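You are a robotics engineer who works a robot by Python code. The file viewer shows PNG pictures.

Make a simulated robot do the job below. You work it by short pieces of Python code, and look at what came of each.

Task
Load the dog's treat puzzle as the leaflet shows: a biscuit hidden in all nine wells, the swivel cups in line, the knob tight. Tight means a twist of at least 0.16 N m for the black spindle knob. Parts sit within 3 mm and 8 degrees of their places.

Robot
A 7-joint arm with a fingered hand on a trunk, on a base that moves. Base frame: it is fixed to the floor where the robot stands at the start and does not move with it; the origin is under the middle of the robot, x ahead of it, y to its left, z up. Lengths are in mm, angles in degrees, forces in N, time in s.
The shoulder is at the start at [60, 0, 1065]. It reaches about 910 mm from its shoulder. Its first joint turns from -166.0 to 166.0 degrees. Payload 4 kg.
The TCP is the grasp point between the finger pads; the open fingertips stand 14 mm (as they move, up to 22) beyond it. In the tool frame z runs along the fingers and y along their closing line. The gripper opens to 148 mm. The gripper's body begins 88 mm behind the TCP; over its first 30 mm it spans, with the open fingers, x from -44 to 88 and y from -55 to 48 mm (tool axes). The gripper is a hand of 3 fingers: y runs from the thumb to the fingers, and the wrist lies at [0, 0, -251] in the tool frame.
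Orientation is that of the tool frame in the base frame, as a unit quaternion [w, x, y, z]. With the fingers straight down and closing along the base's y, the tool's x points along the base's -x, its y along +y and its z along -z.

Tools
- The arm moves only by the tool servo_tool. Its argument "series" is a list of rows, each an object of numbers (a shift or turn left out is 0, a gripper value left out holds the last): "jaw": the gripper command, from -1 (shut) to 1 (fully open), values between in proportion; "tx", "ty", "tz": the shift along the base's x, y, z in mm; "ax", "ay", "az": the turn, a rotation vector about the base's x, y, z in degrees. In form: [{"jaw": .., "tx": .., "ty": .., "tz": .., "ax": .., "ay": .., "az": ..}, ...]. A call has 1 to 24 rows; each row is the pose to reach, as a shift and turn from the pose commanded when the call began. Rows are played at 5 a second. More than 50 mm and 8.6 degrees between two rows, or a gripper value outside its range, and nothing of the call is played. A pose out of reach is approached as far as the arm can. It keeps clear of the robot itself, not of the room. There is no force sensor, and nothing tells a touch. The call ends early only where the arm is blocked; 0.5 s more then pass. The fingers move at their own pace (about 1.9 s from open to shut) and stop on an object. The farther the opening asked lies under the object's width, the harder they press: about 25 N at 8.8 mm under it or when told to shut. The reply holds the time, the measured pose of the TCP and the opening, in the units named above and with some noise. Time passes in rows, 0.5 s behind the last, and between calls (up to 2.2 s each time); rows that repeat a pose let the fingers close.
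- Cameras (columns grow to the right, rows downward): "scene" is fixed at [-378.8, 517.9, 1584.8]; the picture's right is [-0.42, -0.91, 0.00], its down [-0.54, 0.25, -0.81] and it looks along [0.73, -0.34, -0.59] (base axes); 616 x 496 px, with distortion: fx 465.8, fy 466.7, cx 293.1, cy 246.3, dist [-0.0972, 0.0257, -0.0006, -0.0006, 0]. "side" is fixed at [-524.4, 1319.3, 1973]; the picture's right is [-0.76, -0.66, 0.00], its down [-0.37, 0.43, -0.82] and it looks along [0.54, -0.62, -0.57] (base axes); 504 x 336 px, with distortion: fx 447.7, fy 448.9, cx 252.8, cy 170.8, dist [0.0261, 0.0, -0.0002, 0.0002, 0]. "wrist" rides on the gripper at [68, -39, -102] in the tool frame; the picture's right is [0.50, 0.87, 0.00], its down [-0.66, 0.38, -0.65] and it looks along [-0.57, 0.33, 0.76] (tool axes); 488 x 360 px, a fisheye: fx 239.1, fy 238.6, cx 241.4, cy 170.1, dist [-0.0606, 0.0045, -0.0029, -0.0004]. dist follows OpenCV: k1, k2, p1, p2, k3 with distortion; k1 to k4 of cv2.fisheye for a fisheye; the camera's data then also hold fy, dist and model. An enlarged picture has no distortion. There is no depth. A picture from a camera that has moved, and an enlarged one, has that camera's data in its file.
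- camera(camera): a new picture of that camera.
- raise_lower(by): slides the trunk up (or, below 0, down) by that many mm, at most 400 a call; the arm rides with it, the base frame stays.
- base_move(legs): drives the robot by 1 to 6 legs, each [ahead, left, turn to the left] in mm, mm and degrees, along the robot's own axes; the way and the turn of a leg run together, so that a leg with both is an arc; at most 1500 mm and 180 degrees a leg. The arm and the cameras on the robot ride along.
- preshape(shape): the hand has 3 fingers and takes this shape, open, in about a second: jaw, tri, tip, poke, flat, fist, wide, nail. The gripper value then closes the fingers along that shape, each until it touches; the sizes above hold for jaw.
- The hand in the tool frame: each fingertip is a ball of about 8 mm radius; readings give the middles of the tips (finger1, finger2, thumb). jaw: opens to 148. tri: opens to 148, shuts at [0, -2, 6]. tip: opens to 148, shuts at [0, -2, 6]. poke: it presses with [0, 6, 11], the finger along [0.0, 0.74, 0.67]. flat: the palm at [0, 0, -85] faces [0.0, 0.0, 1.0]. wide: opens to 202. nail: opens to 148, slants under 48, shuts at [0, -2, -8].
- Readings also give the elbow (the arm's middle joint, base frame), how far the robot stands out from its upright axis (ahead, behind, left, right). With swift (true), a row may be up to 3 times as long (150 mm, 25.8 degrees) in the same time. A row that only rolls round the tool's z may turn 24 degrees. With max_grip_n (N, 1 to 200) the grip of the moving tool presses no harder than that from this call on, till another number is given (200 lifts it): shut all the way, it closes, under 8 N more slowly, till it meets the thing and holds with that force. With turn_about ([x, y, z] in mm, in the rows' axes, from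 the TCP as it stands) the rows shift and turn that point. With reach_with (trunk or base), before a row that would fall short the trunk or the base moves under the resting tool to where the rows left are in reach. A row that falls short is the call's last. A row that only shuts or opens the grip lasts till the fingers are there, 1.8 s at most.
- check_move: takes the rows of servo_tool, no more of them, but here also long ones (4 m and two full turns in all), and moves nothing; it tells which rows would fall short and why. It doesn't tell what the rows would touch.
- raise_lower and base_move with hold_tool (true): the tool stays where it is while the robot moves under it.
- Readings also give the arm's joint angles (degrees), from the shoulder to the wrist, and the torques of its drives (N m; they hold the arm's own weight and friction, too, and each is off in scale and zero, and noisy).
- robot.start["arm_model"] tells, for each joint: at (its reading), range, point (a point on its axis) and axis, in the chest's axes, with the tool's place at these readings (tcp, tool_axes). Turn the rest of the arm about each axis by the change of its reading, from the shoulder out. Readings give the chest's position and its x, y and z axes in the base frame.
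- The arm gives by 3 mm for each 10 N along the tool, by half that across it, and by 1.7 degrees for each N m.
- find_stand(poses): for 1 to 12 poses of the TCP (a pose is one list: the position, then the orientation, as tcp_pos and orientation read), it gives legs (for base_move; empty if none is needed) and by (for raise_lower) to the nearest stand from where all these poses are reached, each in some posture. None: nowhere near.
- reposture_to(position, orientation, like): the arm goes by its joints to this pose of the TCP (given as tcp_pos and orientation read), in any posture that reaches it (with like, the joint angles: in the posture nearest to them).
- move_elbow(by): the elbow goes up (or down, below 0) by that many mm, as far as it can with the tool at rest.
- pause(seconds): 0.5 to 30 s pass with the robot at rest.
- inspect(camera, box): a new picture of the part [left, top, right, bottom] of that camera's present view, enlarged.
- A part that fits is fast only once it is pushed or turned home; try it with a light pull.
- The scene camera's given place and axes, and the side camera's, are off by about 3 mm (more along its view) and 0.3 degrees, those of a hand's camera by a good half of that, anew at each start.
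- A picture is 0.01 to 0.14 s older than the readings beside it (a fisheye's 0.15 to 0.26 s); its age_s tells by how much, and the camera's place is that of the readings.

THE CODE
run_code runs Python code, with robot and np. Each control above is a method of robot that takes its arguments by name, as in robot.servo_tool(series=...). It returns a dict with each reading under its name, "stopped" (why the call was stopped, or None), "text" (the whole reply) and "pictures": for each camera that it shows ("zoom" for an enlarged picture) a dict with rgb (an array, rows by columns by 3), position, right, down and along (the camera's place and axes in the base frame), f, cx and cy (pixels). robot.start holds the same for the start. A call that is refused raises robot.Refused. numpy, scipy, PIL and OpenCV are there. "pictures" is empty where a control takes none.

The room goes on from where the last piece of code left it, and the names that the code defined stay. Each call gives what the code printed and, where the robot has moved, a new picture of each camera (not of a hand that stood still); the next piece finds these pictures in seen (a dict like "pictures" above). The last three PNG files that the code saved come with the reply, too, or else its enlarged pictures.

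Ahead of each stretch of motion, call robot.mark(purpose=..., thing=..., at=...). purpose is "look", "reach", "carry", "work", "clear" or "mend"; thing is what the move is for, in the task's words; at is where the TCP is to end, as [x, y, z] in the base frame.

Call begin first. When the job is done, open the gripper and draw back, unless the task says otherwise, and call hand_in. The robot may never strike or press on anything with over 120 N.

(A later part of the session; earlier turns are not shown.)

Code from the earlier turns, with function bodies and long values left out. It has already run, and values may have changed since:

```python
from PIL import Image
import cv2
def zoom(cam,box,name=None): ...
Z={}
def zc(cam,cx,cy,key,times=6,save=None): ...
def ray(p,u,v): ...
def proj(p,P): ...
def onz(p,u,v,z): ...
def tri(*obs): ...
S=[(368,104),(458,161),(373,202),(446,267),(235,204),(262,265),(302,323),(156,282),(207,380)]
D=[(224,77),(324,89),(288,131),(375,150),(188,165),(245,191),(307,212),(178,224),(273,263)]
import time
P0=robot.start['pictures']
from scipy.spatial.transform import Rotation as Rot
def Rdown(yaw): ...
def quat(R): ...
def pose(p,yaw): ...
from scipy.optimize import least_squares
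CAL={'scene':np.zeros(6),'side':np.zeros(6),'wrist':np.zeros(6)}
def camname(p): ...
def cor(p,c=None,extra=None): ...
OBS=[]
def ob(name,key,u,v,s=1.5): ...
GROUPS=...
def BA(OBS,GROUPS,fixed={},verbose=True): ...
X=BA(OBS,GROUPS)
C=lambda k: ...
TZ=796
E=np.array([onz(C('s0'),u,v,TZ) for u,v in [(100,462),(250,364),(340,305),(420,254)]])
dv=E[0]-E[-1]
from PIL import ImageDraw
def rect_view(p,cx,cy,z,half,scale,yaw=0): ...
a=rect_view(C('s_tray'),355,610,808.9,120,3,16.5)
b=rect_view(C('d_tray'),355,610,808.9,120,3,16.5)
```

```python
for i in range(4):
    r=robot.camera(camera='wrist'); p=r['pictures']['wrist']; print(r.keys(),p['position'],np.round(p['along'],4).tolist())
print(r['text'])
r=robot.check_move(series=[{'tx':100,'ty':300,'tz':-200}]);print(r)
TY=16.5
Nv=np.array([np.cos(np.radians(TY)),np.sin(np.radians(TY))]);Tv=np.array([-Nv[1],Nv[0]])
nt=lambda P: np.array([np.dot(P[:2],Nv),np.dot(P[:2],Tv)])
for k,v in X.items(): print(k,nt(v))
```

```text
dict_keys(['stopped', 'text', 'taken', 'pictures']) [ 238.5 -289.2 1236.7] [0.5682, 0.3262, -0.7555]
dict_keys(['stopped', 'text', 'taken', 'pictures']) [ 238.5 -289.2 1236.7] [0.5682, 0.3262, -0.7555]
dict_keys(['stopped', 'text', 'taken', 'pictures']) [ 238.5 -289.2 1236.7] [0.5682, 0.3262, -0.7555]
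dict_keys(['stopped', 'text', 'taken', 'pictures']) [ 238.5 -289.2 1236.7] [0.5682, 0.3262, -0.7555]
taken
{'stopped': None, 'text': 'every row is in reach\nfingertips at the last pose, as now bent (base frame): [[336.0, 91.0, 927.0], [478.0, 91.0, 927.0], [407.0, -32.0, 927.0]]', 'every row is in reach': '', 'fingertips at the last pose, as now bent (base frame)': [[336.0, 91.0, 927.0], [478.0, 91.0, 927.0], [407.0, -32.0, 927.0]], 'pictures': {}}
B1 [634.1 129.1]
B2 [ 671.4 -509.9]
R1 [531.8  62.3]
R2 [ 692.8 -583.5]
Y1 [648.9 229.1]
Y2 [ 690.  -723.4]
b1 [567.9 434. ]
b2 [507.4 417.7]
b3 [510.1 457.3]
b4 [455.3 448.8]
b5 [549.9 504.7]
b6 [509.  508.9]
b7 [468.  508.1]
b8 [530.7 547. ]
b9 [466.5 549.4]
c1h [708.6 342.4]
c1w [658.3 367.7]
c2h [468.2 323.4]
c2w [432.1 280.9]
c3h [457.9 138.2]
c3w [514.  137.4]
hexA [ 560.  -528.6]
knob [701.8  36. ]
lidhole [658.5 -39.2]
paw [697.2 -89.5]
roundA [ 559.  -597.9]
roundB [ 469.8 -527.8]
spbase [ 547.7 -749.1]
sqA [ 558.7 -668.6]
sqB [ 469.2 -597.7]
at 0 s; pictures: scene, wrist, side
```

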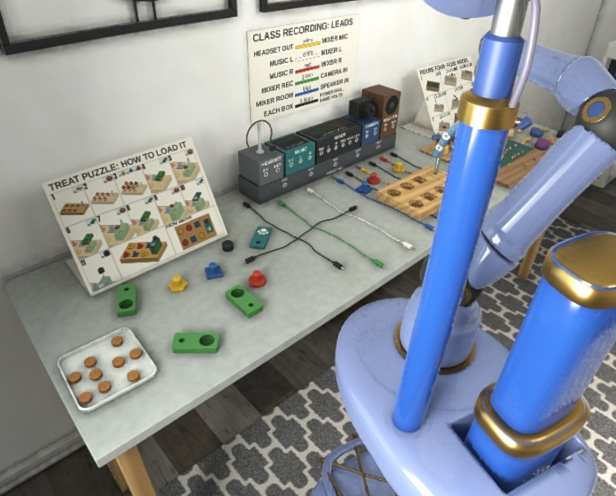

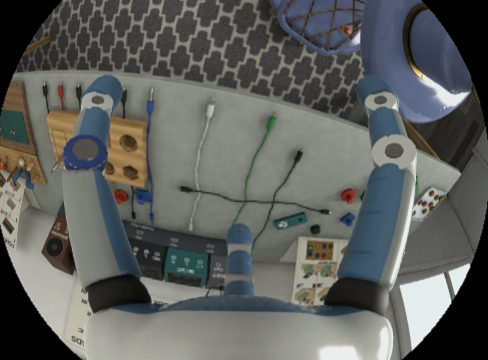

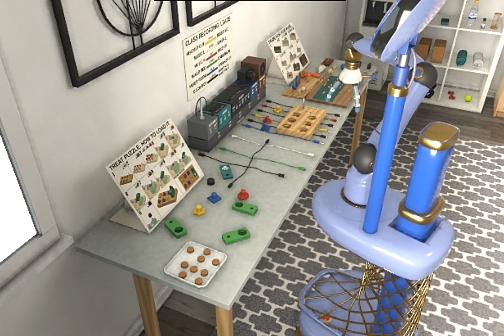

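```python
ST=dict(robot.start);LOG=[]
def upd(r,tag=''):
    for k,v in r.items():
        if k!='pictures': ST[k]=v
    LOG.append((tag,{k:v for k,v in r.items() if k not in('pictures','text')}))
    if r.get('stopped'): print('STOPPED',r['stopped'])
    return r
def show():
    print('t',ST['clock'],'tcp',ST['tcp_pos'],'w',ST['gripper_width'],'tips',ST['fingertips'],'\n j',ST['joint angles'],'tq',ST['joint torques'],'\n base',ST['robot x, y, heading'],'chest',ST['chest position'],'elbow',ST['elbow'])
def xy(n,t): return n*Nv+t*Tv
def drive(n,t,head=TY,purpose=None,thing=None):
    x,y,h=ST['robot x, y, heading'];d=xy(n,t)-[x,y];c,s=np.cos(np.radians(h)),np.sin(np.radians(h))
    dl=np.array([c*d[0]+s*d[1],-s*d[0]+c*d[1]]);dth=head-h
    if abs(dth)<1.0: dth=0
    th=np.radians(dth)
    M=np.eye(2) if dth==0 else np.array([[np.sin(th),-(1-np.cos(th))],[1-np.cos(th),np.sin(th)]])/th
    a=np.linalg.solve(M,dl)
    r=upd(robot.base_move(legs=[[float(a[0]),float(a[1]),float(dth)]]),'drive')
    x,y,h=ST['robot x, y, heading'];print('base n,t,h',nt([x,y]),h,'clock',ST['clock'])
    return r
robot.mark(purpose='reach',thing='biscuit',at=[421,577,805])
r=upd(robot.preshape(shape='nail'));print(r['text'])
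r=drive(15,180);print(r['text'])
p=robot.camera(camera='wrist')['pictures']['wrist'];print({k:(np.round(v,4).tolist() if k in('position','right','down','along') else v) for k,v in p.items() if k!='rgb'})
```

```text
clock: 0.9
tcp_pos: [307.8, -250.7, 1139.3]
orientation: [0.001, 0.0, 1.0, -0.001]
gripper_width: 148.0
shape: nail
fingertips: [[71.8, 40.7, 6.7], [-71.0, 40.9, 6.0], [-0.5, -82.0, 6.1]]
joint angles: [-57.9, -34.5, -71.5, 101.4, -32.5, 90.7, -100.5]
joint torques: [-0.17, 6.99, 4.73, -5.31, -0.03, -0.11, -0.07]
elbow: [-8.3, -172.2, 1348.9]
trunk travel left (down, up): [-500.0, 90.0]
robot x, y, heading: [0.8, 0.7, 0.0]
stands out: [390.0, 285.0, 331.0, 341.0]
chest position: [-0.2, -0.2, 1070.2]
chest axes: [[1.0, 0.0, 0.0], [0.0, 1.0, 0.0], [0.0, 0.0, 1.0]]
base n,t,h [ 15.  182.9] 16.5 clock 2.9
clock: 2.9
tcp_pos: [328.3, 23.5, 1139.4]
orientation: [0.0, -0.143, 0.99, 0.0]
gripper_width: 148.0
shape: nail
fingertips: [[71.8, 40.7, 6.7], [-71.0, 40.9, 6.0], [-0.5, -82.0, 6.1]]
joint angles: [-57.9, -34.5, -71.5, 101.4, -32.5, 90.7, -100.5]
joint torques: [0.02, 6.96, 4.74, -5.38, -0.05, -0.1, -0.04]
elbow: [2.9, 10.5, 1352.5]
trunk travel left (down, up): [-500.0, 90.0]
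robot x, y, heading: [-37.6, 179.6, 16.5]
stands out: [390.0, 313.0, 331.0, 341.0]
chest position: [-38.2, 175.9, 1070.5]
chest axes: [[0.9592, 0.2827, 0.0001], [-0.2827, 0.9592, -0.0003], [-0.0002, 0.0003, 1.0]]
{'position': [273.7, -32.8, 1241.3], 'right': [-0.7236, 0.6902, -0.0016], 'down': [0.521, 0.5477, 0.6547], 'along': [0.4528, 0.473, -0.7559], 'f': 239.1, 'cx': 241.4, 'cy': 170.1, 'fy': 238.6, 'dist': array([-0.1,  0. , -0. , -0. ]), 'model': 'fisheye', 'age_s': 0.212}
at 3 s; pictures: scene, wrist, side
```

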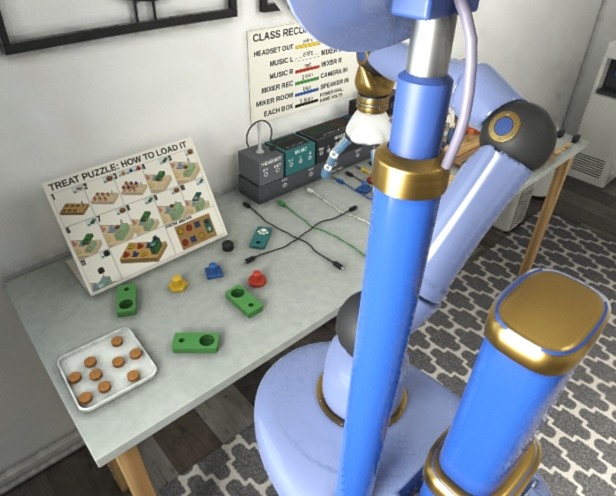

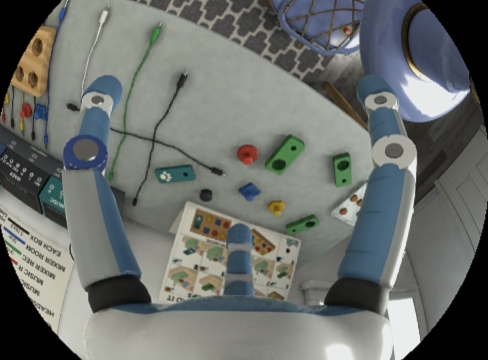

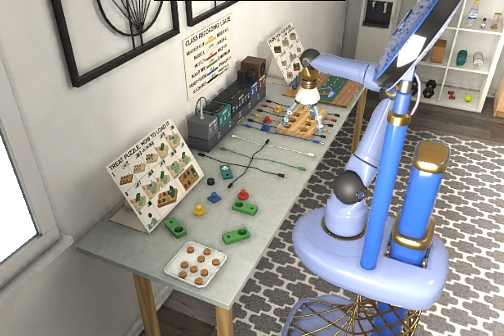

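```python
zc('wrist',190,183,'w1_a',6,'a.png')
zc('wrist',268,165,'w1_b',6,'b.png')
zc('wrist',280,208,'w1_c',6,'c.png')
zc('wrist',340,178,'w1_d',6)
zc('wrist',35,75,'w1_e',6)
print([ (k,Z[k]['f']) for k in Z if k.startswith('w1')])
```

```text
[('w1_a', 1321.1), ('w1_b', 1392.1), ('w1_c', 1331.7), ('w1_d', 1123.9), ('w1_e', 272.0)]
at 3 s; pictures: a.png, b.png, c.png
```

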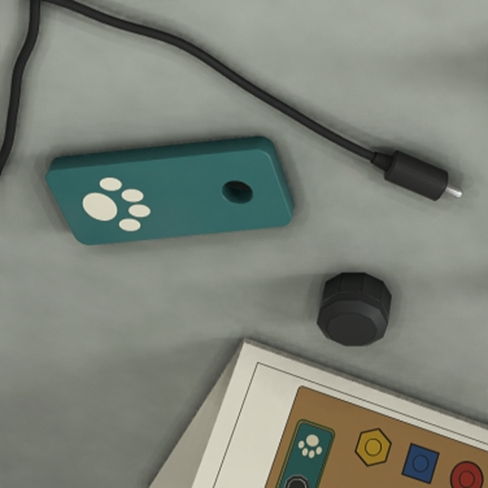

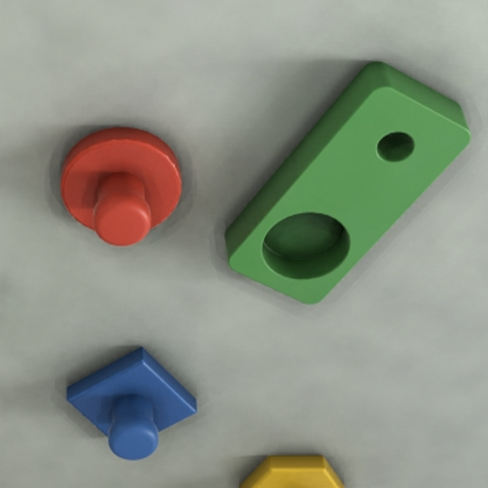

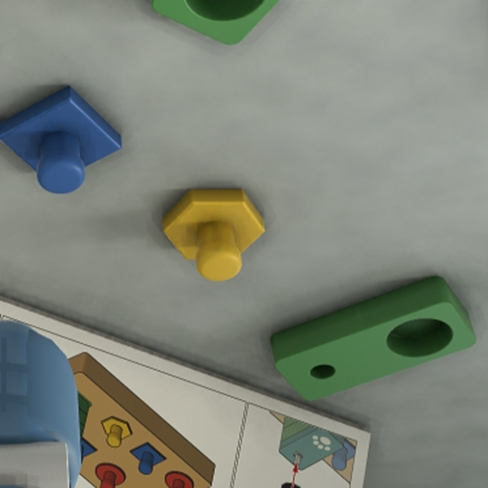

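```python
ob('lidhole','w1_a',237,191);ob('paw','w1_a',100,206);ob('knob','w1_a',353,325)
ob('R1','w1_b',122,224);ob('B1','w1_b',133,441);ob('c3h','w1_b',395,146);ob('c3w','w1_b',306,246)
ob('B1','w1_c',61,175);ob('Y1','w1_c',219,264);ob('c1h','w1_c',323,371);ob('c1w','w1_c',420,338)
X=BA(OBS,GROUPS)
# nominal mount of wrist camera in tool frame
_al=np.array([-0.5676,0.3277,0.7553]);_r=np.array([0.5,0.8660,0]);_d=np.cross(_al,_r)
MR=np.stack([_r,_d,_al],1);U_,_,V_=np.linalg.svd(MR);MR=U_@V_;MP=np.array([68.,-39.3,-102.])
PAIRS=[]
def toolpose():
    p=robot.camera(camera='wrist')['pictures']['wrist']
    Rc=np.stack([p['right'],p['down'],p['along']],1);U,_,Vt=np.linalg.svd(Rc);Rc=U@Vt
    Rt=Rc@MR.T;P=np.array(p['position'])-Rt@MP
    ST['wp']=p;ST['P']=P;ST['R']=Rot.from_matrix(Rt)
    w,x,y,z=ST['orientation'];PAIRS.append((P,ST['R'],np.array(ST['tcp_pos']),Rot.from_quat([x,y,z,w])))
    return P,ST['R']
def yawof(R):
    y=R.apply([0,1,0]);return np.degrees(np.arctan2(-y[0],y[1]))
def tiltof(R): return (R*Rdown(yawof(R)).inv()).as_rotvec(degrees=True)
def J(w): return float(np.clip(2*w/148-1,-1,1))
def smooth(pts,rad=60,n=400):
    """polyline with rounded corners, dense"""
    pts=[np.array(p,float) for p in pts];out=[pts[0]]
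    rads=rad if hasattr(rad,'__len__') else [rad]*len(pts)
    for i in range(1,len(pts)-1):
        a,b,c=pts[i-1],pts[i],pts[i+1];la,lc=np.linalg.norm(a-b),np.linalg.norm(c-b)
        ra=min(rads[i-1],la*(0.5 if i>1 else 0.85));rc=min(rads[i-1],lc*(0.5 if i<len(pts)-2 else 0.85))
        p0=b+(a-b)/la*ra;p2=b+(c-b)/lc*rc
        for s in np.linspace(0,1,25): out.append((1-s)**2*p0+2*s*(1-s)*b+s*s*p2)
    out.append(pts[-1]);return np.array(out)
def plan(pts,dyaw=0,rad=60,v0=15,v1=8,vmax=46,acc=14,yr=(0.1,0.9),minrows=1):
    D=smooth(pts,rad);s=np.r_[0,np.cumsum(np.linalg.norm(np.diff(D,axis=0),axis=1))];L=s[-1]
    for n in range(minrows,80):
        i=np.arange(n);v=np.minimum(np.minimum(v0+acc*i,v1+acc*(n-1-i)),vmax)
        if v.sum()<L: continue
        ss=np.cumsum(v)/v.sum()*L
        u=np.clip(((i+1)/n-yr[0])/(yr[1]-yr[0]),0,1);u=0.6*u+0.4*u*u*(3-2*u)
        if np.abs(np.diff(np.r_[0,u*dyaw])).max()<=8.2: break
    return np.stack([np.interp(ss,s,D[:,k]) for k in range(3)],1),u
def rows_for(Ps,Rs,jaws,P0,R0):
    rows=[]
    for P,R,j in zip(Ps,Rs,jaws):
        d=P-P0;a=(R*R0.inv()).as_rotvec(degrees=True)
        row=dict(tx=float(d[0]),ty=float(d[1]),tz=float(d[2]),ax=float(a[0]),ay=float(a[1]),az=float(a[2]))
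        if j is not None: row['jaw']=float(j)
        rows.append(row)
    return rows
CMD={}
def sync():
    P,R=toolpose();CMD['P']=P.copy();CMD['R']=R
def play(Ps,Rs,jaws,tag='',check=True,**kw):
    n=len(Ps);k=int(np.ceil(n/24));idx=np.array_split(np.arange(n),k)
    for ii in idx:
        rows=rows_for([Ps[i] for i in ii],[Rs[i] for i in ii],[jaws[i] for i in ii],CMD['P'],CMD['R'])
        if check:
            c=robot.check_move(series=rows)
            if 'every row is in reach' not in c['text']: print('CHECK',c['text']);raise RuntimeError('reach')
        r=upd(robot.servo_tool(series=rows,**kw),tag)
        CMD['P']=np.array(Ps[ii[-1]],float);CMD['R']=Rs[ii[-1]]
        if r.get('stopped'): print(r['text']);break
    P,R=toolpose()
    print(tag,'rows',n,'clock',ST['clock'],'P',P,'err',np.round(P-CMD['P'],2).tolist(),'yaw %.2f'%yawof(R),'tilt',np.round(tiltof(R)[:2],2).tolist(),'w',ST['gripper_width'],'read-cam',np.array(ST['tcp_pos'])-P)
    return r
def seg(pts,yaw=None,w=None,start=None,wr=0.0,**kw):
    P0,R0=start if start else (CMD['P'],CMD['R'])
    y0=yawof(R0);dy=0 if yaw is None else (yaw-y0+180)%360-180
    if 'dy' in kw: dy=kw.pop('dy')
    Ps,u=plan([P0]+list(pts),dy,**kw);t0=tiltof(R0);n=len(Ps)
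    Rs=[Rot.from_rotvec(t0*(1-(i+1)/n),degrees=True)*Rdown(y0+dy*u[i]) for i in range(n)]
    jaws=[(J(w) if (w is not None and i>=wr*n) else None) for i in range(n)]
    return list(Ps),Rs,jaws
def go(pts,yaw=None,w=None,tag='',play_kw={},**kw):
    return play(*seg(pts,yaw,w,**kw),tag=tag,**play_kw)
sync();print(CMD['P'],yawof(CMD['R']),tiltof(CMD['R']))
b=X['b1']
robot.mark(purpose='reach',thing='biscuit',at=[float(b[0]),float(b[1]),860.])
go([[b[0]-15,b[1]-60,960],[b[0],b[1],860]],yaw=-13.5,w=36,tag='hover b1',rad=120);show()
```

```text
cost 44.89566408754667 113
scene [0.42, 1.75, -8.49, 0.25, 0.27, -0.12] [2.12, 2.34, 2.62, 0.11, 0.11, 0.11]
side [-0.36, 0.96, -0.2, -0.06, 0.01, 0.1] [2.6, 2.61, 4.34, 0.08, 0.09, 0.15]
wrist [-0.06, -0.09, -0.48, 0.1, -0.01, 0.03] [1.64, 1.59, 2.16, 0.13, 0.13, 0.1]
B1 [569.7 305.7 829.9] [2.6 2.1 2.5]
B2 [ 788.4 -297.6  829.9] [3.5 2.6 2.5]
R1 [491.  212.9 830. ] [2.4 2.  2.5]
R2 [ 829.8 -362.2  829.9] [3.7 2.8 2.5]
Y1 [556.5 405.7 829.9] [2.6 2.2 2.5]
Y2 [ 866.5 -496.9  829.9] [4.  3.4 2.5]
b1 [419.5 579.7 809.9] [2.7 2.3 2.6]
b2 [366.1 547.  809.9] [2.6 2.2 2.6]
b3 [357.4 585.6 809.9] [2.5 2.3 2.6]
b4 [307.2 561.9 809.8] [2.4 2.2 2.6]
b5 [382.1 642.4 809.8] [2.6 2.4 2.6]
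b6 [341.6 634.8 809.9] [2.5 2.3 2.6]
b7 [302.6 622.4 809.8] [2.5 2.3 2.6]
b8 [351.6 677.5 809.8] [2.6 2.4 2.6]
b9 [289.4 661.6 809.9] [2.5 2.3 2.6]
c1h [581.1 531.8 815.6] [2.8 2.4 2.5]
c1w [525.8 541.8 815.6] [2.7 2.3 2.5]
c2h [355.7 445.3 815.6] [2.3 2.1 2.5]
c2w [333.1 394.3 815.6] [2.3 2.  2.5]
c3h [398.9 264.6 815.6] [2.3 1.9 2.4]
c3w [452.8 279.9 815.6] [2.4 2.  2.5]
hexA [ 687.5 -347.8  831.5] [3.5 2.6 2.7]
knob [661.6 235.9 817.9] [2.8 2.2 2.6]
lidhole [641.8 150.9 808.6] [2.7 2.1 2.6]
paw [693.1 113.9 808.6] [2.9 2.2 2.6]
roundA [ 706.3 -414.8  831.5] [3.8 3.1 2.8]
roundB [ 600.6 -372.9  831.5] [3.2 2.6 2.7]
spbase [ 738.4 -563.3  831.5] [4.1 3.5 2.8]
sqA [ 726.1 -482.8  831.5] [3.9 3.3 2.8]
sqB [ 619.9 -440.1  831.5] [3.6 3.  2.8]
[]
[ 327.9   23.9 1139.2] 16.35285063900859 [-0.1 -0.   0. ]
hover b1 rows 17 clock 8.2 P [419.6 579.  858.3] err [0.13, -0.74, -1.75] yaw -13.51 tilt [0.15, -0.22] w 35.7 read-cam [-0.9  0.4  1.2]
t 8.2 tcp [418.7, 579.4, 859.5] w 35.7 tips [[22.7, 12.8, -8.0], [-22.4, 13.0, -7.3], [-0.3, -26.8, -8.9]] 
 j [-48.9, 52.5, -35.0, 79.1, 32.3, 58.1, -52.7] tq [-0.52, -15.6, -3.74, -4.82, -0.02, -0.14, -0.06] 
 base [-37.4, 179.2, 16.5] chest [-37.9, 175.4, 1070.6] elbow [160.7, 443.9, 1248.3]
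at 8 s; pictures: scene, wrist, side
```

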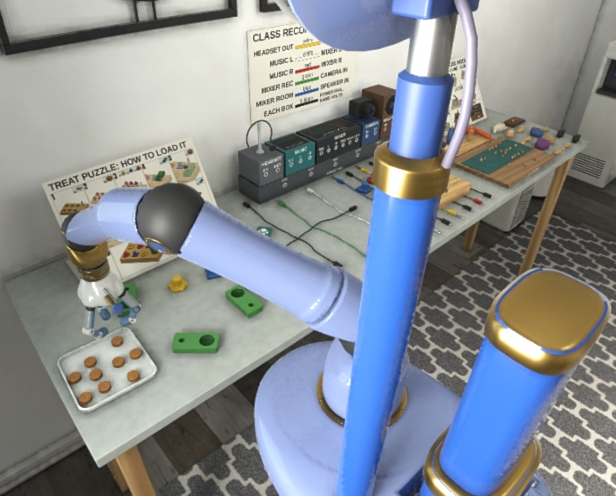

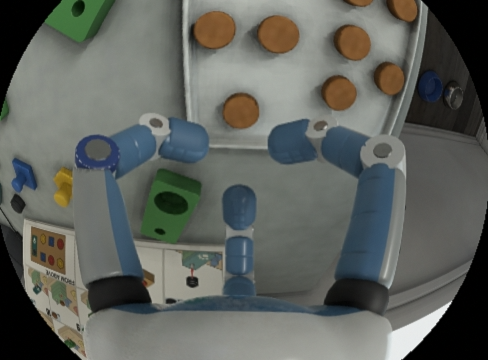

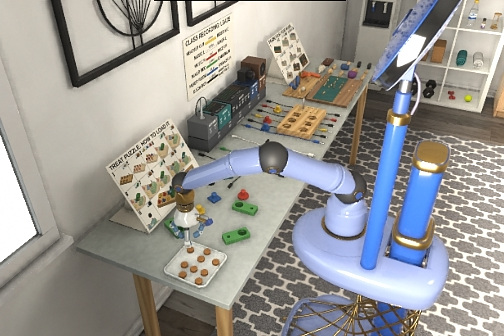

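```python
zc('scene',108,318,'s_h1',6,'a.png')
zc('side',188,232,'d_h1',6,'b.png')
Z['w2_f']=zoom('wrist',[130,70,350,260],'c.png')
```

```text
at 8 s; pictures: a.png, b.png, c.png
```

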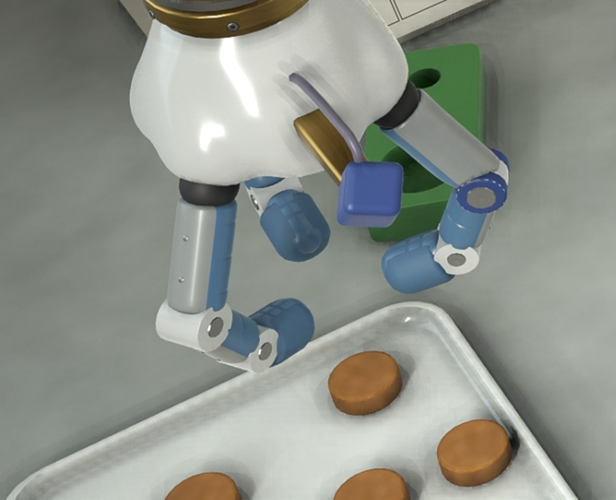

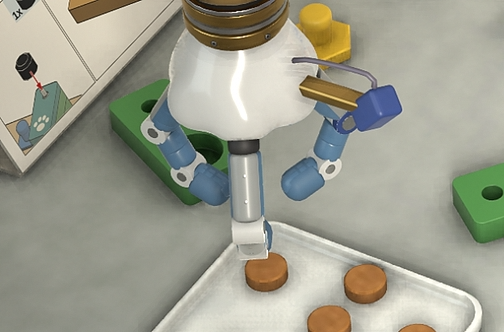

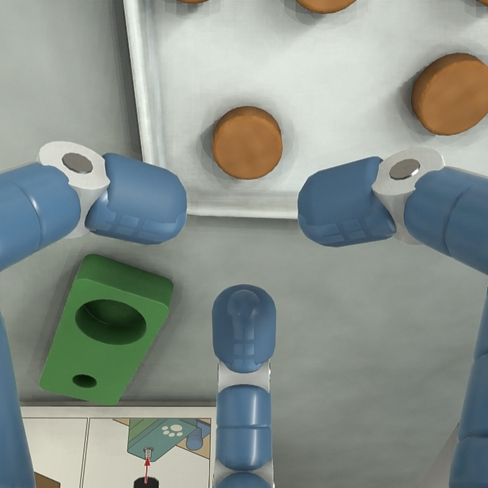

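```python
Z['w2']=ST['wp']
def totool(P): return ST['R'].inv().apply(np.asarray(P)-ST['P'])
def fromtool(p): return ST['R'].apply(p)+ST['P']
for n,a,b in [('f1 dist',(C('w2_f'),77,162),(C('s_h1'),456,260)),('th dist',(C('w2_f'),405,169),(C('s_h1'),265,350)),('f1 mid',(C('w2'),97,150),(C('s_h1'),481,194)),('th mid',(C('w2'),383,150),(C('s_h1'),215,327))]:
    P,e=tri(a,b);print(n,totool(P),e)
def overlay(p,curves,name,scale=1,col=(255,0,0),pts=None):
    im=Image.fromarray(p['rgb']).resize((p['rgb'].shape[1]*scale,p['rgb'].shape[0]*scale),Image.BICUBIC);d=ImageDraw.Draw(im)
    for c in curves:
        uv=(proj(p,np.asarray(c,float))+.5)*scale-.5
        for u,v in uv: d.point((u,v),fill=col)
    if name: im.save(name)
    return im
def circ(c,r,n=120):
    a=np.linspace(0,2*np.pi,n,endpoint=False);return np.array(c,float)+r*np.stack([np.cos(a),np.sin(a),0*a],1)
def sphere_outline(p,c,r,n=120):
    d=np.array(c)-p['position'];d/=np.linalg.norm(d);e1=np.cross(d,[0,0,1]);e1/=np.linalg.norm(e1);e2=np.cross(d,e1)
    a=np.linspace(0,2*np.pi,n,endpoint=False);return np.array(c)+r*(np.cos(a)[:,None]*e1+np.sin(a)[:,None]*e2)
p=C('w2_f');overlay(p,[sphere_outline(p,fromtool(t),8) for t in ST['fingertips']]+[circ(X[f'b{i}'],13) for i in range(1,10)],'a.png',2)
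p=C('s_h1');overlay(p,[sphere_outline(p,fromtool(t),8) for t in ST['fingertips']]+[circ(X[f'b{i}'],13) for i in range(1,10)],'b.png',2)
zc('wrist',241,110,'w2_b1',6,'c.png')
zc('wrist',215,32,'w2_b2',6);zc('wrist',279,34,'w2_b3',6);zc('wrist',340,92,'w2_b5',6);zc('wrist',352,42,'w2_b6',6);zc('wrist',389,78,'w2_b8',6);zc('wrist',172,205,'w2_c1',4);
```

```text
f1 dist [  9.5 -47.2 -15.7] [0.9287721583445295, 0.9287721583445763]
th dist [ 41.9  17.1 -13.3] [0.513841574826507, 0.5138415748264107]
f1 mid [ 10.7 -61.6 -47.1] [0.001066313491679278, 0.0010663134916322069]
th mid [ 57.   25.3 -42.8] [0.1991336021727896, 0.19913360217278758]
at 8 s; pictures: a.png, b.png, c.png
```

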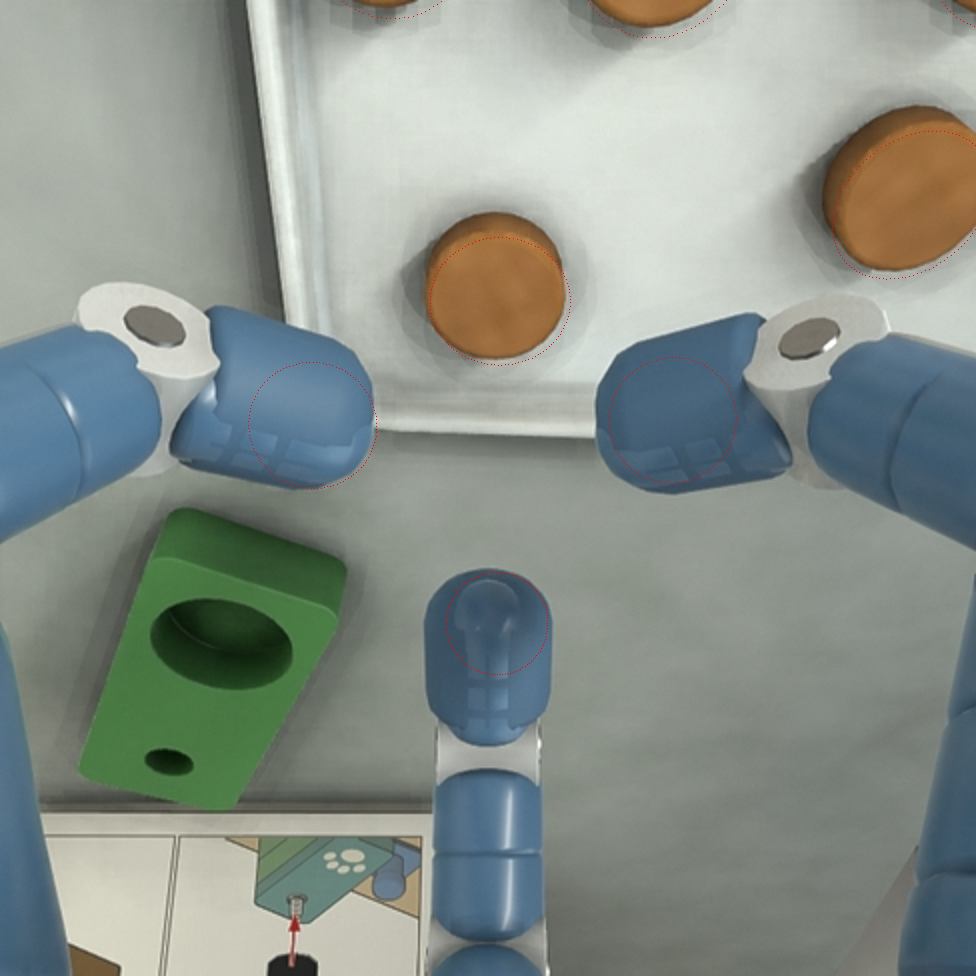

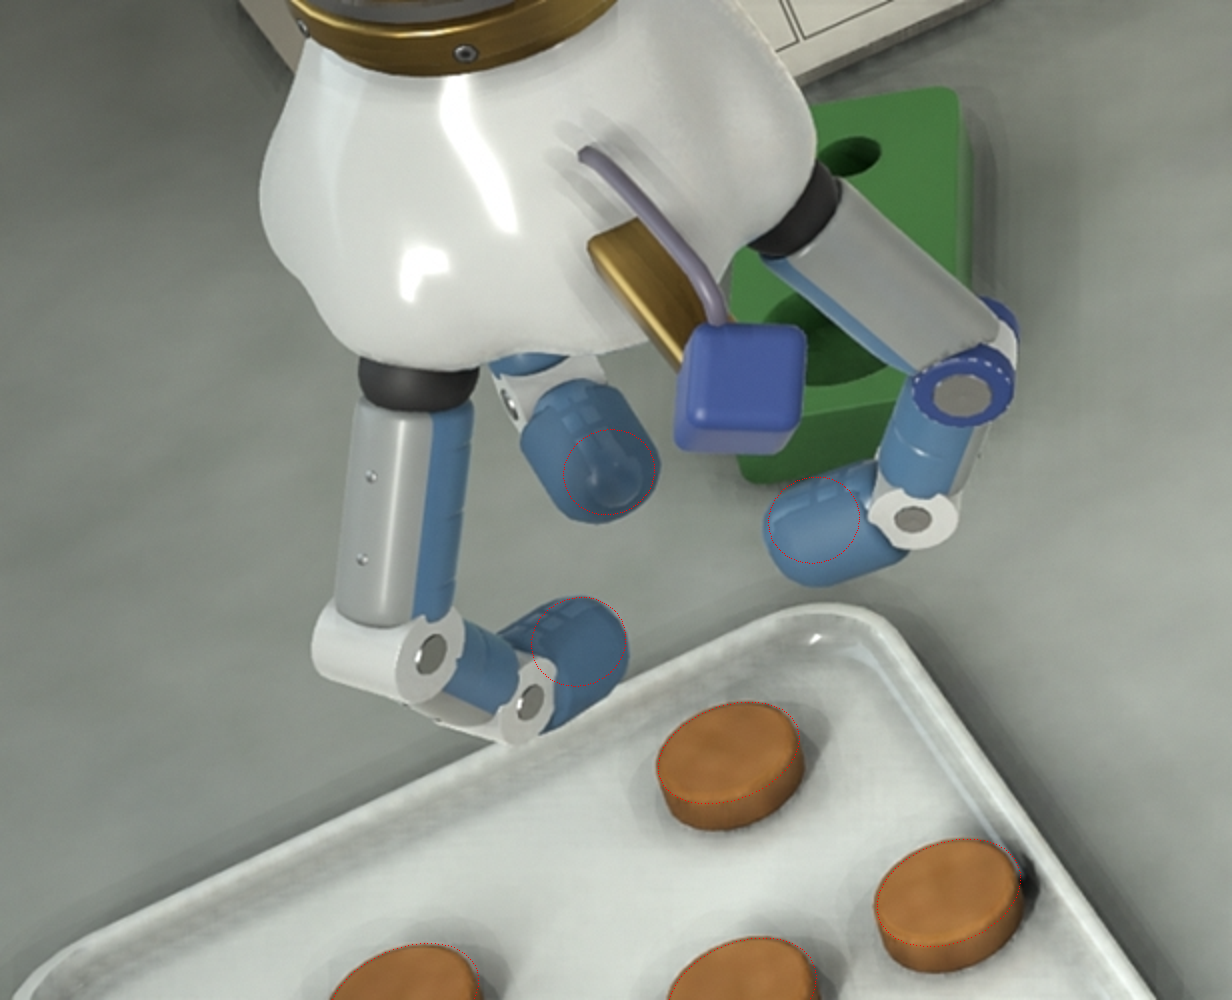

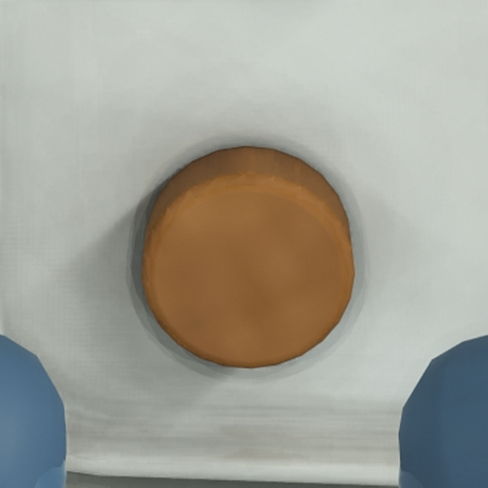

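```python
from scipy import ndimage as ndi
def brown(rgb):
    f=rgb.astype(float)+1;return (f[...,0]-f[...,2])/(f[...,0]+f[...,2])
TH=np.linspace(0,2*np.pi,24,endpoint=False);DIRS=np.stack([np.cos(TH),np.sin(TH)],1)
def blob_support(score,thr,uv,up=3):
    sc=cv2.resize(cv2.GaussianBlur(score.astype(np.float32),(0,0),0.7),None,fx=up,fy=up,interpolation=cv2.INTER_LINEAR)
    m=ndi.binary_opening(ndi.binary_fill_holes(sc>thr),iterations=3);lab,n=ndi.label(m)
    u,v=int(uv[0]*up),int(uv[1]*up)
    if not(0<=v<m.shape[0] and 0<=u<m.shape[1]) or lab[v,u]==0: return None
    mm=lab==lab[v,u];ys,xs=np.nonzero(mm&~ndi.binary_erosion(mm));pts=(np.stack([xs,ys],1)+.5)/up-.5
    dd=pts@DIRS.T;h=dd.max(0)+.5/up;ex=pts[dd.argmax(0)];H,W=score.shape
    ok=(ex[:,0]>2)&(ex[:,0]<W-3)&(ex[:,1]>2)&(ex[:,1]<H-3)
    if xs.min()<3 or ys.min()<3 or xs.max()>m.shape[1]-4 or ys.max()>m.shape[0]-4: return None
    return h,ok
def cyl_pts(c,r,h,bev=0.8,n=48):
    c=np.array(c,float)
    return np.vstack([circ(c,r-bev,n),circ(c-[0,0,bev],r,n),circ(c-[0,0,h-bev],r,n),circ(c-[0,0,h],r-bev,n)])
SUP=[]
for k in ['s_tray','s_tray2','d_tray','w2_b1','w2_b2','w2_b3','w2_b5','w2_b6','w2_b8']:
    p=C(k);sc=brown(p['rgb'])
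    for i in range(1,10):
        if k.startswith('w2') and k!=f'w2_b{i}': continue
        s=blob_support(sc,0.25,proj(p,X[f'b{i}']))
        if s is not None: SUP.append((f'b{i}',k,s[0],s[1]))
print([(a,b) for a,b,_,_ in SUP])
PAR={'br':13.,'bh':8.}
def BA(OBS,GROUPS,fixed={},verbose=True,SUP=(),toolobs=(),wsig=(.15,.03),show_pts=True):
    names=sorted({o[0] for o in OBS}|{o[0] for o in SUP}); X0={}
    for n in names:
        oo=[(cor(Z[o[1]]),o[2],o[3]) for o in OBS if o[0]==n]
        X0[n]=X[n] if n in X else (tri(*oo)[0] if len(oo)>1 else onz(*oo[0],830))
    keys=sorted({o[1] for o in OBS}|{o[1] for o in SUP}); byk={k:[o for o in OBS if o[1]==k] for k in keys}; bys={k:[o for o in SUP if o[1]==k] for k in keys}
    wk=[k for k in keys if camname(Z[k])=='wrist'];wposes=sorted({tuple(np.round(Z[k]['position'],2)) for k in wk})
    wi={k:wposes.index(tuple(np.round(Z[k]['position'],2))) for k in wk}
    nw=len(wposes);cams=['scene','side','wrist'];n0=18+6*nw
    x0=np.concatenate([np.concatenate([CAL[c] for c in cams]),np.zeros(6*nw),[PAR['br'],PAR['bh']],np.concatenate([X0[n] for n in names])])
    ws=[[wsig[0]]*3+[wsig[1]]*3 for _ in range(nw)]
    for k in wk:
        if k.startswith('w0'): ws[wi[k]]=[1,1,3,.15,.15,.15]
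    sig=np.array([3,3,5,.3,.3,.3]*2+[1.7,1.7,2.5,.17,.17,.17]+sum(ws,[]))
    def f(x,det=False):
        Xx=dict(zip(names,x[n0+2:].reshape(-1,3)));r=[x[:n0]/sig,(x[n0:n0+2]-[13,8])/1];dd=[]
        for k in keys:
            c=cams.index(camname(Z[k]))
            p=cor(Z[k],x[6*c:6*c+6],x[18+6*wi[k]:24+6*wi[k]] if k in wi else None)
            oo=byk[k]
            if oo:
                e=proj(p,np.array([Xx[o[0]] for o in oo]))-np.array([o[2:4] for o in oo])
                r.append((e/np.array([o[4] for o in oo])[:,None]).ravel())
                if det: dd+=[(o[0],k,ee) for o,ee in zip(oo,e)]
            for o in bys[k]:
                e=((proj(p,cyl_pts(Xx[o[0]],x[n0],x[n0+1]))@DIRS.T).max(0)-o[2])[o[3]]
                r.append(e/2.0)
                if det: dd.append((o[0],k,np.array([np.sqrt((e**2).mean())*2])))
        for G in GROUPS:
            z=np.array([Xx[n][2] for n in G if n in Xx])
            if len(z): r.append((z-z.mean())/0.1)
        for n,(P,s) in fixed.items():
            if n in Xx: r.append((Xx[n]-P)/s)
        for fn in toolobs: r.append(fn(x[12:18],Xx,x[n0:n0+2]))
        return (Xx,dd) if det else np.concatenate(r)
    s=least_squares(f,x0,x_scale='jac',loss='soft_l1',f_scale=1.5,max_nfev=25)
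    Xx,dd=f(s.x,True);PAR['br'],PAR['bh']=s.x[n0:n0+2]
    cov=np.linalg.inv(s.jac.T@s.jac);sd=np.sqrt(np.diag(cov))
    for i,c in enumerate(cams): CAL[c]=s.x[6*i:6*i+6].copy()
    if verbose:
        print('cost',2*s.cost,len(s.fun)-len(s.x),PAR)
        for i,c in enumerate(cams): print(c,np.round(CAL[c],2).tolist(),np.round(sd[6*i:6*i+6],2).tolist())
        if show_pts:
            for n,e in zip(names,sd[n0+2:].reshape(-1,3)): print(n,Xx[n],e)
        print([(a,b,np.round(e,1).tolist()) for a,b,e in dd if np.abs(e).max()>3])
    X.update(Xx);return X
OBS=[o for o in OBS if not(o[0][0]=='b' and o[1] in('s_tray','d_tray'))]
SUP=[s for s in SUP if not (s[1]=='s_tray') and not (s[1]=='d_tray' and s[0] in('b8','b9')) and not(s[1]=='s_tray2' and s[0] in ('b8',))]+[s for s in SUP if s[1]=='s_tray' and s[0]=='b8']
t=time.time();X=BA(OBS,GROUPS,SUP=SUP);print(time.time()-t)
Image.fromarray(Z['w2_c1']['rgb']).save('a.png')
Z['w2_hubs']=zoom('wrist',[70,95,190,185],'b.png');Z['w2_hubs2']=zoom('wrist',[290,95,410,185],'c.png')
```

```text
[('b1', 's_tray'), ('b2', 's_tray'), ('b3', 's_tray'), ('b4', 's_tray'), ('b5', 's_tray'), ('b6', 's_tray'), ('b7', 's_tray'), ('b8', 's_tray'), ('b9', 's_tray'), ('b1', 's_tray2'), ('b2', 's_tray2'), ('b3', 's_tray2'), ('b4', 's_tray2'), ('b5', 's_tray2'), ('b6', 's_tray2'), ('b7', 's_tray2'), ('b8', 's_tray2'), ('b9', 's_tray2'), ('b1', 'd_tray'), ('b2', 'd_tray'), ('b3', 'd_tray'), ('b4', 'd_tray'), ('b5', 'd_tray'), ('b6', 'd_tray'), ('b7', 'd_tray'), ('b8', 'd_tray'), ('b9', 'd_tray'), ('b1', 'w2_b1'), ('b2', 'w2_b2'), ('b3', 'w2_b3'), ('b5', 'w2_b5'), ('b6', 'w2_b6'), ('b8', 'w2_b8')]
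cost 85.7935921466555 605 {'br': np.float64(12.884512814997887), 'bh': np.float64(9.22001074276883)}
scene [1.29, 1.15, -6.83, 0.2, 0.23, -0.15] [2.1, 2.23, 2.88, 0.11, 0.1, 0.09]
side [-0.26, 0.02, 4.7, -0.1, 0.04, 0.04] [2.48, 2.45, 4.04, 0.08, 0.09, 0.12]
wrist [1.45, -0.06, -0.7, 0.19, 0.03, -0.02] [1.52, 1.48, 1.97, 0.09, 0.09, 0.11]
B1 [566.5 306.3 831.8] [1.6 1.5 2. ]
B2 [ 783.9 -293.7  831.8] [2.5 2.2 2.1]
R1 [488.3 213.8 831.9] [1.6 1.5 2. ]
R2 [ 825.  -357.7  831.8] [2.7 2.4 2.1]
Y1 [553.2 405.8 831.8] [1.6 1.6 2. ]
Y2 [ 861.7 -492.   831.8] [3.  3.  2.1]
b1 [416.6 579.6 812.8] [1.6 1.5 2. ]
b2 [363.9 547.  812.8] [1.6 1.5 2. ]
b3 [355.3 585.5 812.8] [1.6 1.5 2. ]
b4 [305.2 562.1 812.8] [1.6 1.5 2. ]
b5 [379.2 642.2 812.8] [1.6 1.5 2. ]
b6 [339.2 634.8 812.8] [1.6 1.5 2. ]
b7 [300.3 622.1 812.8] [1.6 1.5 2. ]
b8 [349.2 677.3 812.8] [1.6 1.6 2. ]
b9 [287.2 661.5 812.8] [1.6 1.6 2. ]
c1h [577.6 531.4 817.5] [1.7 1.6 2. ]
c1w [522.6 541.4 817.5] [1.7 1.6 2. ]
c2h [353.4 445.  817.5] [1.7 1.5 2. ]
c2w [330.9 394.2 817.5] [1.7 1.5 2. ]
c3h [396.5 265.1 817.5] [1.6 1.5 2. ]
c3w [450.1 280.5 817.5] [1.6 1.5 2. ]
hexA [ 683.3 -343.6  833.9] [2.6 2.3 2.3]
knob [658.  236.8 819.7] [1.7 1.6 2.2]
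lidhole [638.3 152.1 810.3] [1.7 1.6 2.1]
paw [689.4 115.3 810.3] [1.7 1.6 2.1]
roundA [ 702.  -410.1  833.9] [3.  2.9 2.3]
roundB [ 597.  -368.6  833.9] [2.5 2.4 2.3]
spbase [ 734.  -557.7  833.9] [3.3 3.3 2.3]
sqA [ 721.6 -477.7  833.9] [3.1 3.1 2.3]
sqB [ 616.1 -435.5  833.9] [2.9 2.9 2.3]
[('b9', 's_tray2', [4.1]), ('lidhole', 'w0_p1', [-0.2, -3.5])]
18.109062910079956
at 8 s; pictures: a.png, b.png, c.png
```

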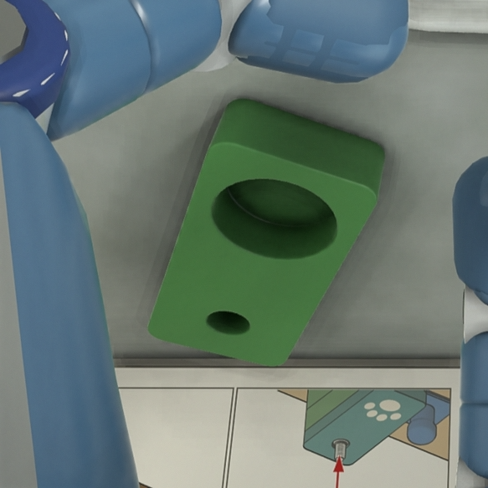

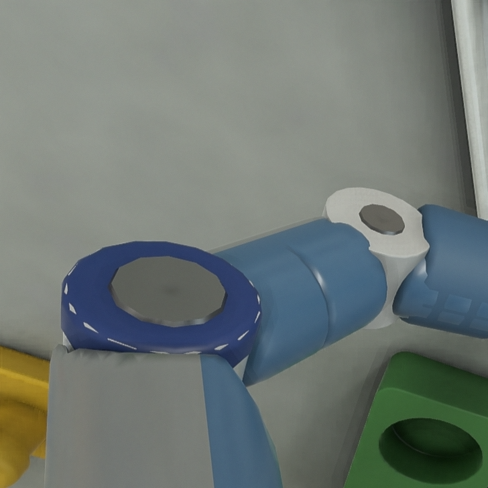

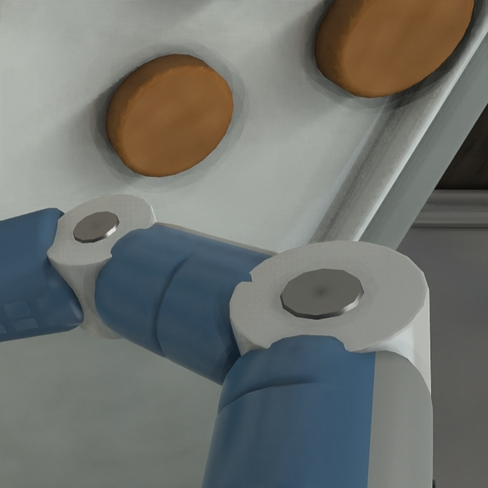

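```python
for n,a,b in [('th dist',(C('w2_hubs'),381,218),(C('s_h1'),456,260)),('f1 dist',(C('w2_hubs2'),96,226),(C('s_h1'),265,350))]:
    P,e=tri(a,b);print(n,totool(P),e)
Z['w2_tray']=zoom('wrist',[175,0,435,160])
zc('wrist',205,140,'w2_corner',6,'b.png')
c0=xy(512,485)
a=rect_view(C('w2_tray'),*c0,813,100,4,16.5);b=rect_view(C('s_tray'),*c0,813,100,4,16.5)
Image.fromarray(np.hstack([a,b])).save('a.png')
for i in range(1,10): print(i,nt(X[f'b{i}']))
```

```text
th dist [  7.5 -46.7 -12.7] [0.24060793728746294, 0.24060793728729704]
f1 dist [ 43.8  16.2 -15.4] [0.15879757833192404, 0.15879757833171856]
1 [564.1 437.4]
2 [504.3 421.2]
3 [506.9 460.5]
4 [452.2 452.2]
5 [546. 508.]
6 [505.5 512.3]
7 [464.6 511.2]
8 [527.2 550.2]
9 [463.2 552.7]
at 8 s; pictures: b.png, a.png
```

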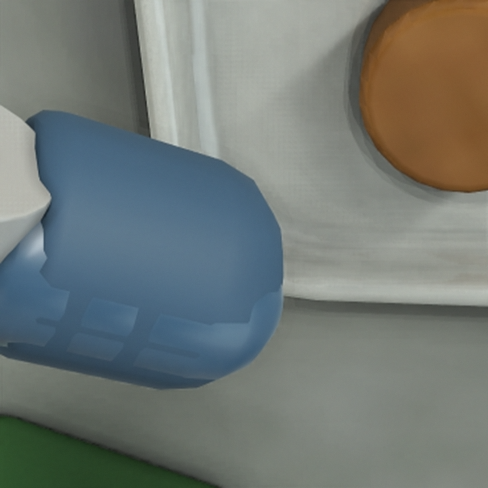

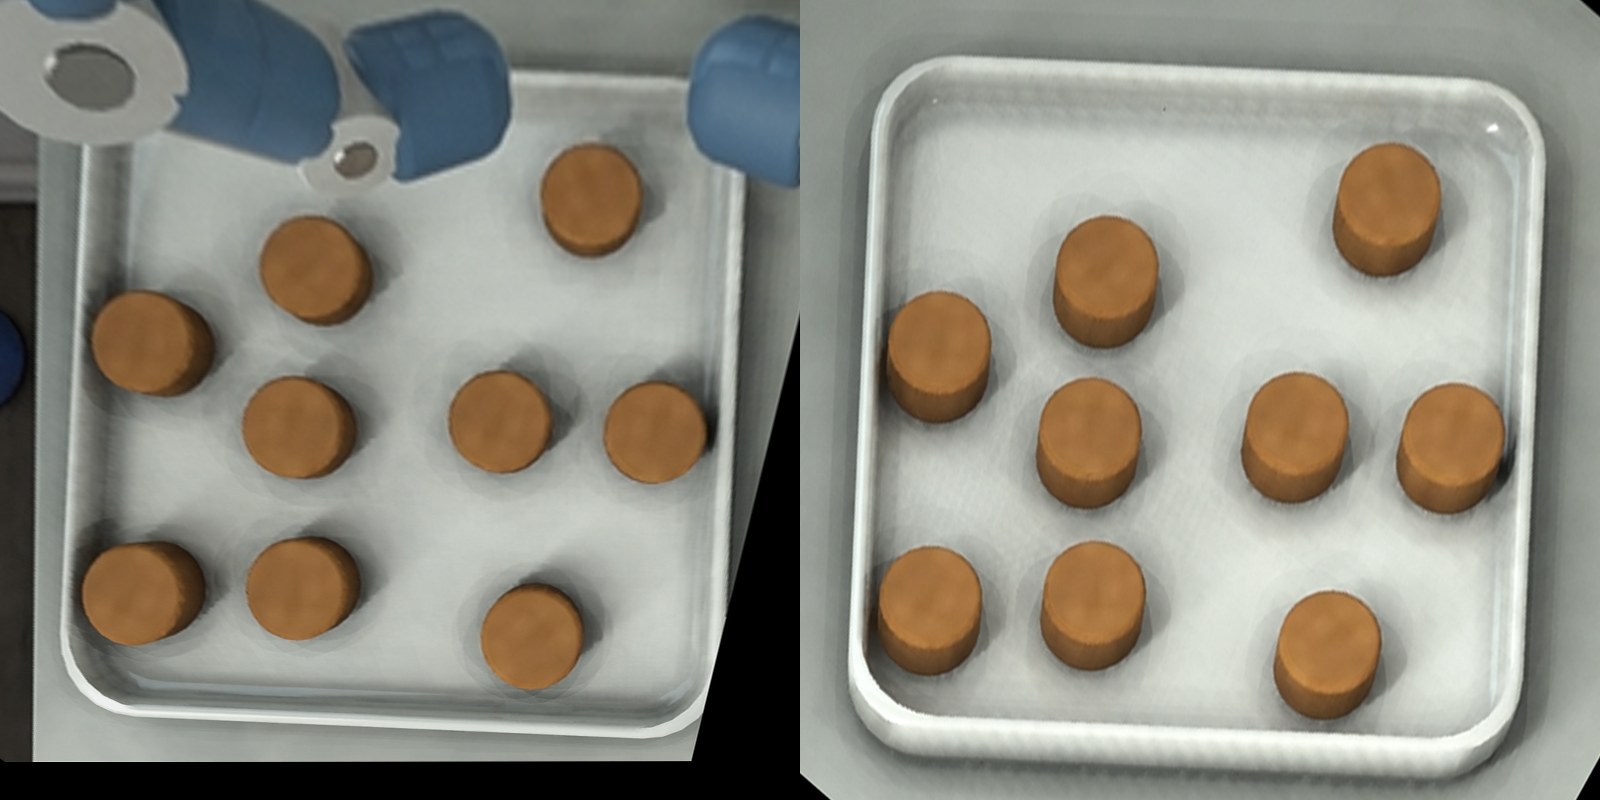

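```python
TRAY=dict(c=xy(512.7,485.1),yaw=14.2,half=80.,rc=16.)
def wall_dist(P):
    c,s=np.cos(np.radians(TRAY['yaw'])),np.sin(np.radians(TRAY['yaw']));d=np.asarray(P)[...,:2]-TRAY['c']
    q=np.abs(np.stack([c*d[...,0]+s*d[...,1],-s*d[...,0]+c*d[...,1]],-1))-(TRAY['half']-TRAY['rc'])
    return TRAY['rc']-(np.linalg.norm(np.maximum(q,0),axis=-1)+np.minimum(q.max(-1),0))
LEFT=[f'b{i}' for i in range(1,10)]
def fdirs(yaw): 
    a=np.radians(yaw+np.array([150,30,-90]));return np.stack([np.cos(a),np.sin(a)],1)
def clear_of(b,yaw,w=34,off=(0,0),left=None,fr=9.5):
    left=LEFT if left is None else left
    F=X[b][:2]+np.array(off)+fdirs(yaw)*(w/2+8)
    cw=wall_dist(F).min()-fr
    cb=min([np.linalg.norm(F-X[o][:2],axis=1).min()-13-fr for o in left if o!=b]+[99])
    cs=np.linalg.norm(F-X[b][:2],axis=1).min()-13-8
    return cw,cb,cs
for b in LEFT:
    ys=np.arange(-120,0,2);cl=[min(clear_of(b,y)[:2]) for y in ys];i=int(np.argmax(cl));print(b,'wall gap %.1f'%(wall_dist(X[b])-13),ys[i],np.round(clear_of(b,ys[i]),1))
b=X['b1']
robot.mark(purpose='reach',thing='biscuit',at=[float(b[0]),float(b[1]),838.])
r=upd(robot.preshape(shape='tip'));print(ST['tcp_pos'],ST['fingertips'])
go([[b[0],b[1],839]],yaw=-72,w=35,tag='near b1',minrows=9,yr=(0,1));show()
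```

```text
b1 wall gap 13.7 -76 [ 2.8 16.4  4. ]
b2 wall gap 2.8 -42 [-7.6 -7.8  4. ]
b3 wall gap 42.2 -60 [28.2  6.5  4. ]
b4 wall gap 7.9 -16 [-1.2  8.7  4. ]
b5 wall gap 34.6 -116 [14.6  2.8  4. ]
b6 wall gap 40.1 -106 [31.1  1.7  4. ]
b7 wall gap 17.9 -104 [-0.6 -0.3  4. ]
b8 wall gap 1.3 -106 [-7.7  1.8  4. ]
b9 wall gap 1.4 -100 [-9.7 -6.   4. ]
[418.8, 579.3, 859.6] [[69.0, 40.0, 6.0], [-69.0, 40.0, 6.3], [0.1, -80.4, 6.4]]
near b1 rows 9 clock 11.4 P [418.6 578.  838.5] err [1.94, -1.51, -0.49] yaw -71.95 tilt [-0.21, -0.02] w 36.3 read-cam [-0.9  1.1 -1.4]
t 11.4 tcp [417.7, 579.1, 837.1] w 36.3 tips [[18.5, 10.9, 5.2], [-18.6, 10.7, 4.4], [0.5, -27.7, 5.4]] 
 j [-54.7, 58.5, -45.8, 79.5, 44.2, 60.7, -0.7] tq [-0.53, -15.37, -5.01, -4.54, 0.08, -0.13, -0.09] 
 base [-37.4, 179.2, 16.5] chest [-37.7, 175.4, 1070.1] elbow [143.5, 467.0, 1219.6]
at 11 s; pictures: scene, wrist, side
```

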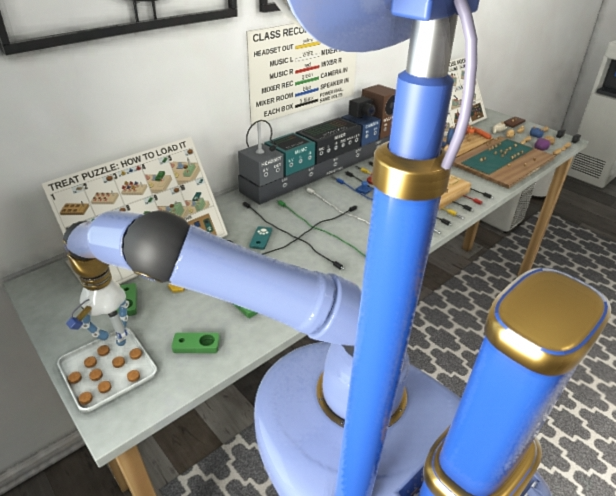

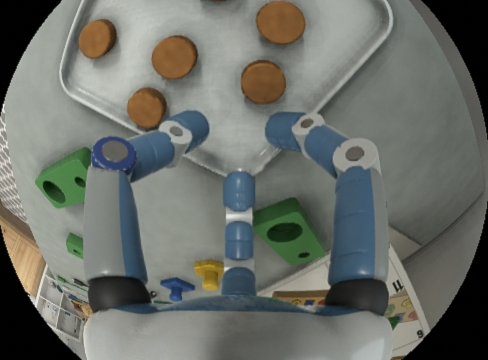

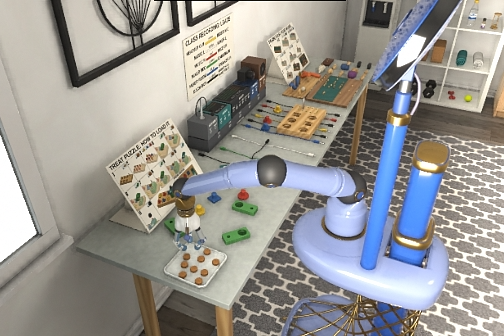

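```python
zc('scene',108,345,'s_h2',5,'a.png')
zc('side',190,250,'d_h2',6,'b.png')
Z['w3']=robot.camera(camera='wrist')['pictures']['wrist']
Z['w3_f']=zoom('wrist',[130,30,350,230])
p=C('w3_f');overlay(p,[sphere_outline(p,fromtool(t),8) for t in ST['fingertips']]+[circ(X[f'b{i}'],13) for i in range(1,10)],'c.png',2)
print(LOG[-2]);print(LOG[-1])
```

```text
('', {'stopped': None, 'clock': 9.1, 'tcp_pos': [418.8, 579.3, 859.6], 'orientation': [0.002, 0.117, 0.993, 0.002], 'gripper_width': 143.3, 'shape': 'tip', 'fingertips': [[69.0, 40.0, 6.0], [-69.0, 40.0, 6.3], [0.1, -80.4, 6.4]], 'joint angles': [-48.9, 52.5, -35.1, 79.1, 32.3, 58.1, -52.7], 'joint torques': [-0.14, -15.16, -3.59, -5.13, -0.02, -0.07, -0.06], 'elbow': [157.9, 444.9, 1244.4], 'trunk travel left (down, up)': [-500.0, 90.0], 'robot x, y, heading': [-37.4, 179.2, 16.5], 'stands out': [641.0, 313.0, 340.0, 322.0], 'chest position': [-37.8, 175.5, 1070.6], 'chest axes': [[0.9593, 0.2823, -0.0001], [-0.2823, 0.9593, -0.0002], [0.0, 0.0002, 1.0]]})
('near b1', {'stopped': None, 'clock': 11.4, 'tcp_pos': [417.7, 579.1, 837.1], 'orientation': [0.002, 0.587, 0.81, -0.002], 'gripper_width': 36.3, 'shape': 'tip', 'fingertips': [[18.5, 10.9, 5.2], [-18.6, 10.7, 4.4], [0.5, -27.7, 5.4]], 'joint angles': [-54.7, 58.5, -45.8, 79.5, 44.2, 60.7, -0.7], 'joint torques': [-0.53, -15.37, -5.01, -4.54, 0.08, -0.13, -0.09], 'elbow': [143.5, 467.0, 1219.6], "joints allow a turn about the tool's z of": [180.0, -230.0], 'trunk travel left (down, up)': [-500.0, 90.0], 'robot x, y, heading': [-37.4, 179.2, 16.5], 'stands out': [598.0, 313.0, 353.0, 322.0], 'chest position': [-37.7, 175.4, 1070.1], 'chest axes': [[0.9593, 0.2823, -0.0002], [-0.2823, 0.9593, -0.0001], [0.0002, 0.0001, 1.0]]})
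at 11 s; pictures: a.png, b.png, c.png
```

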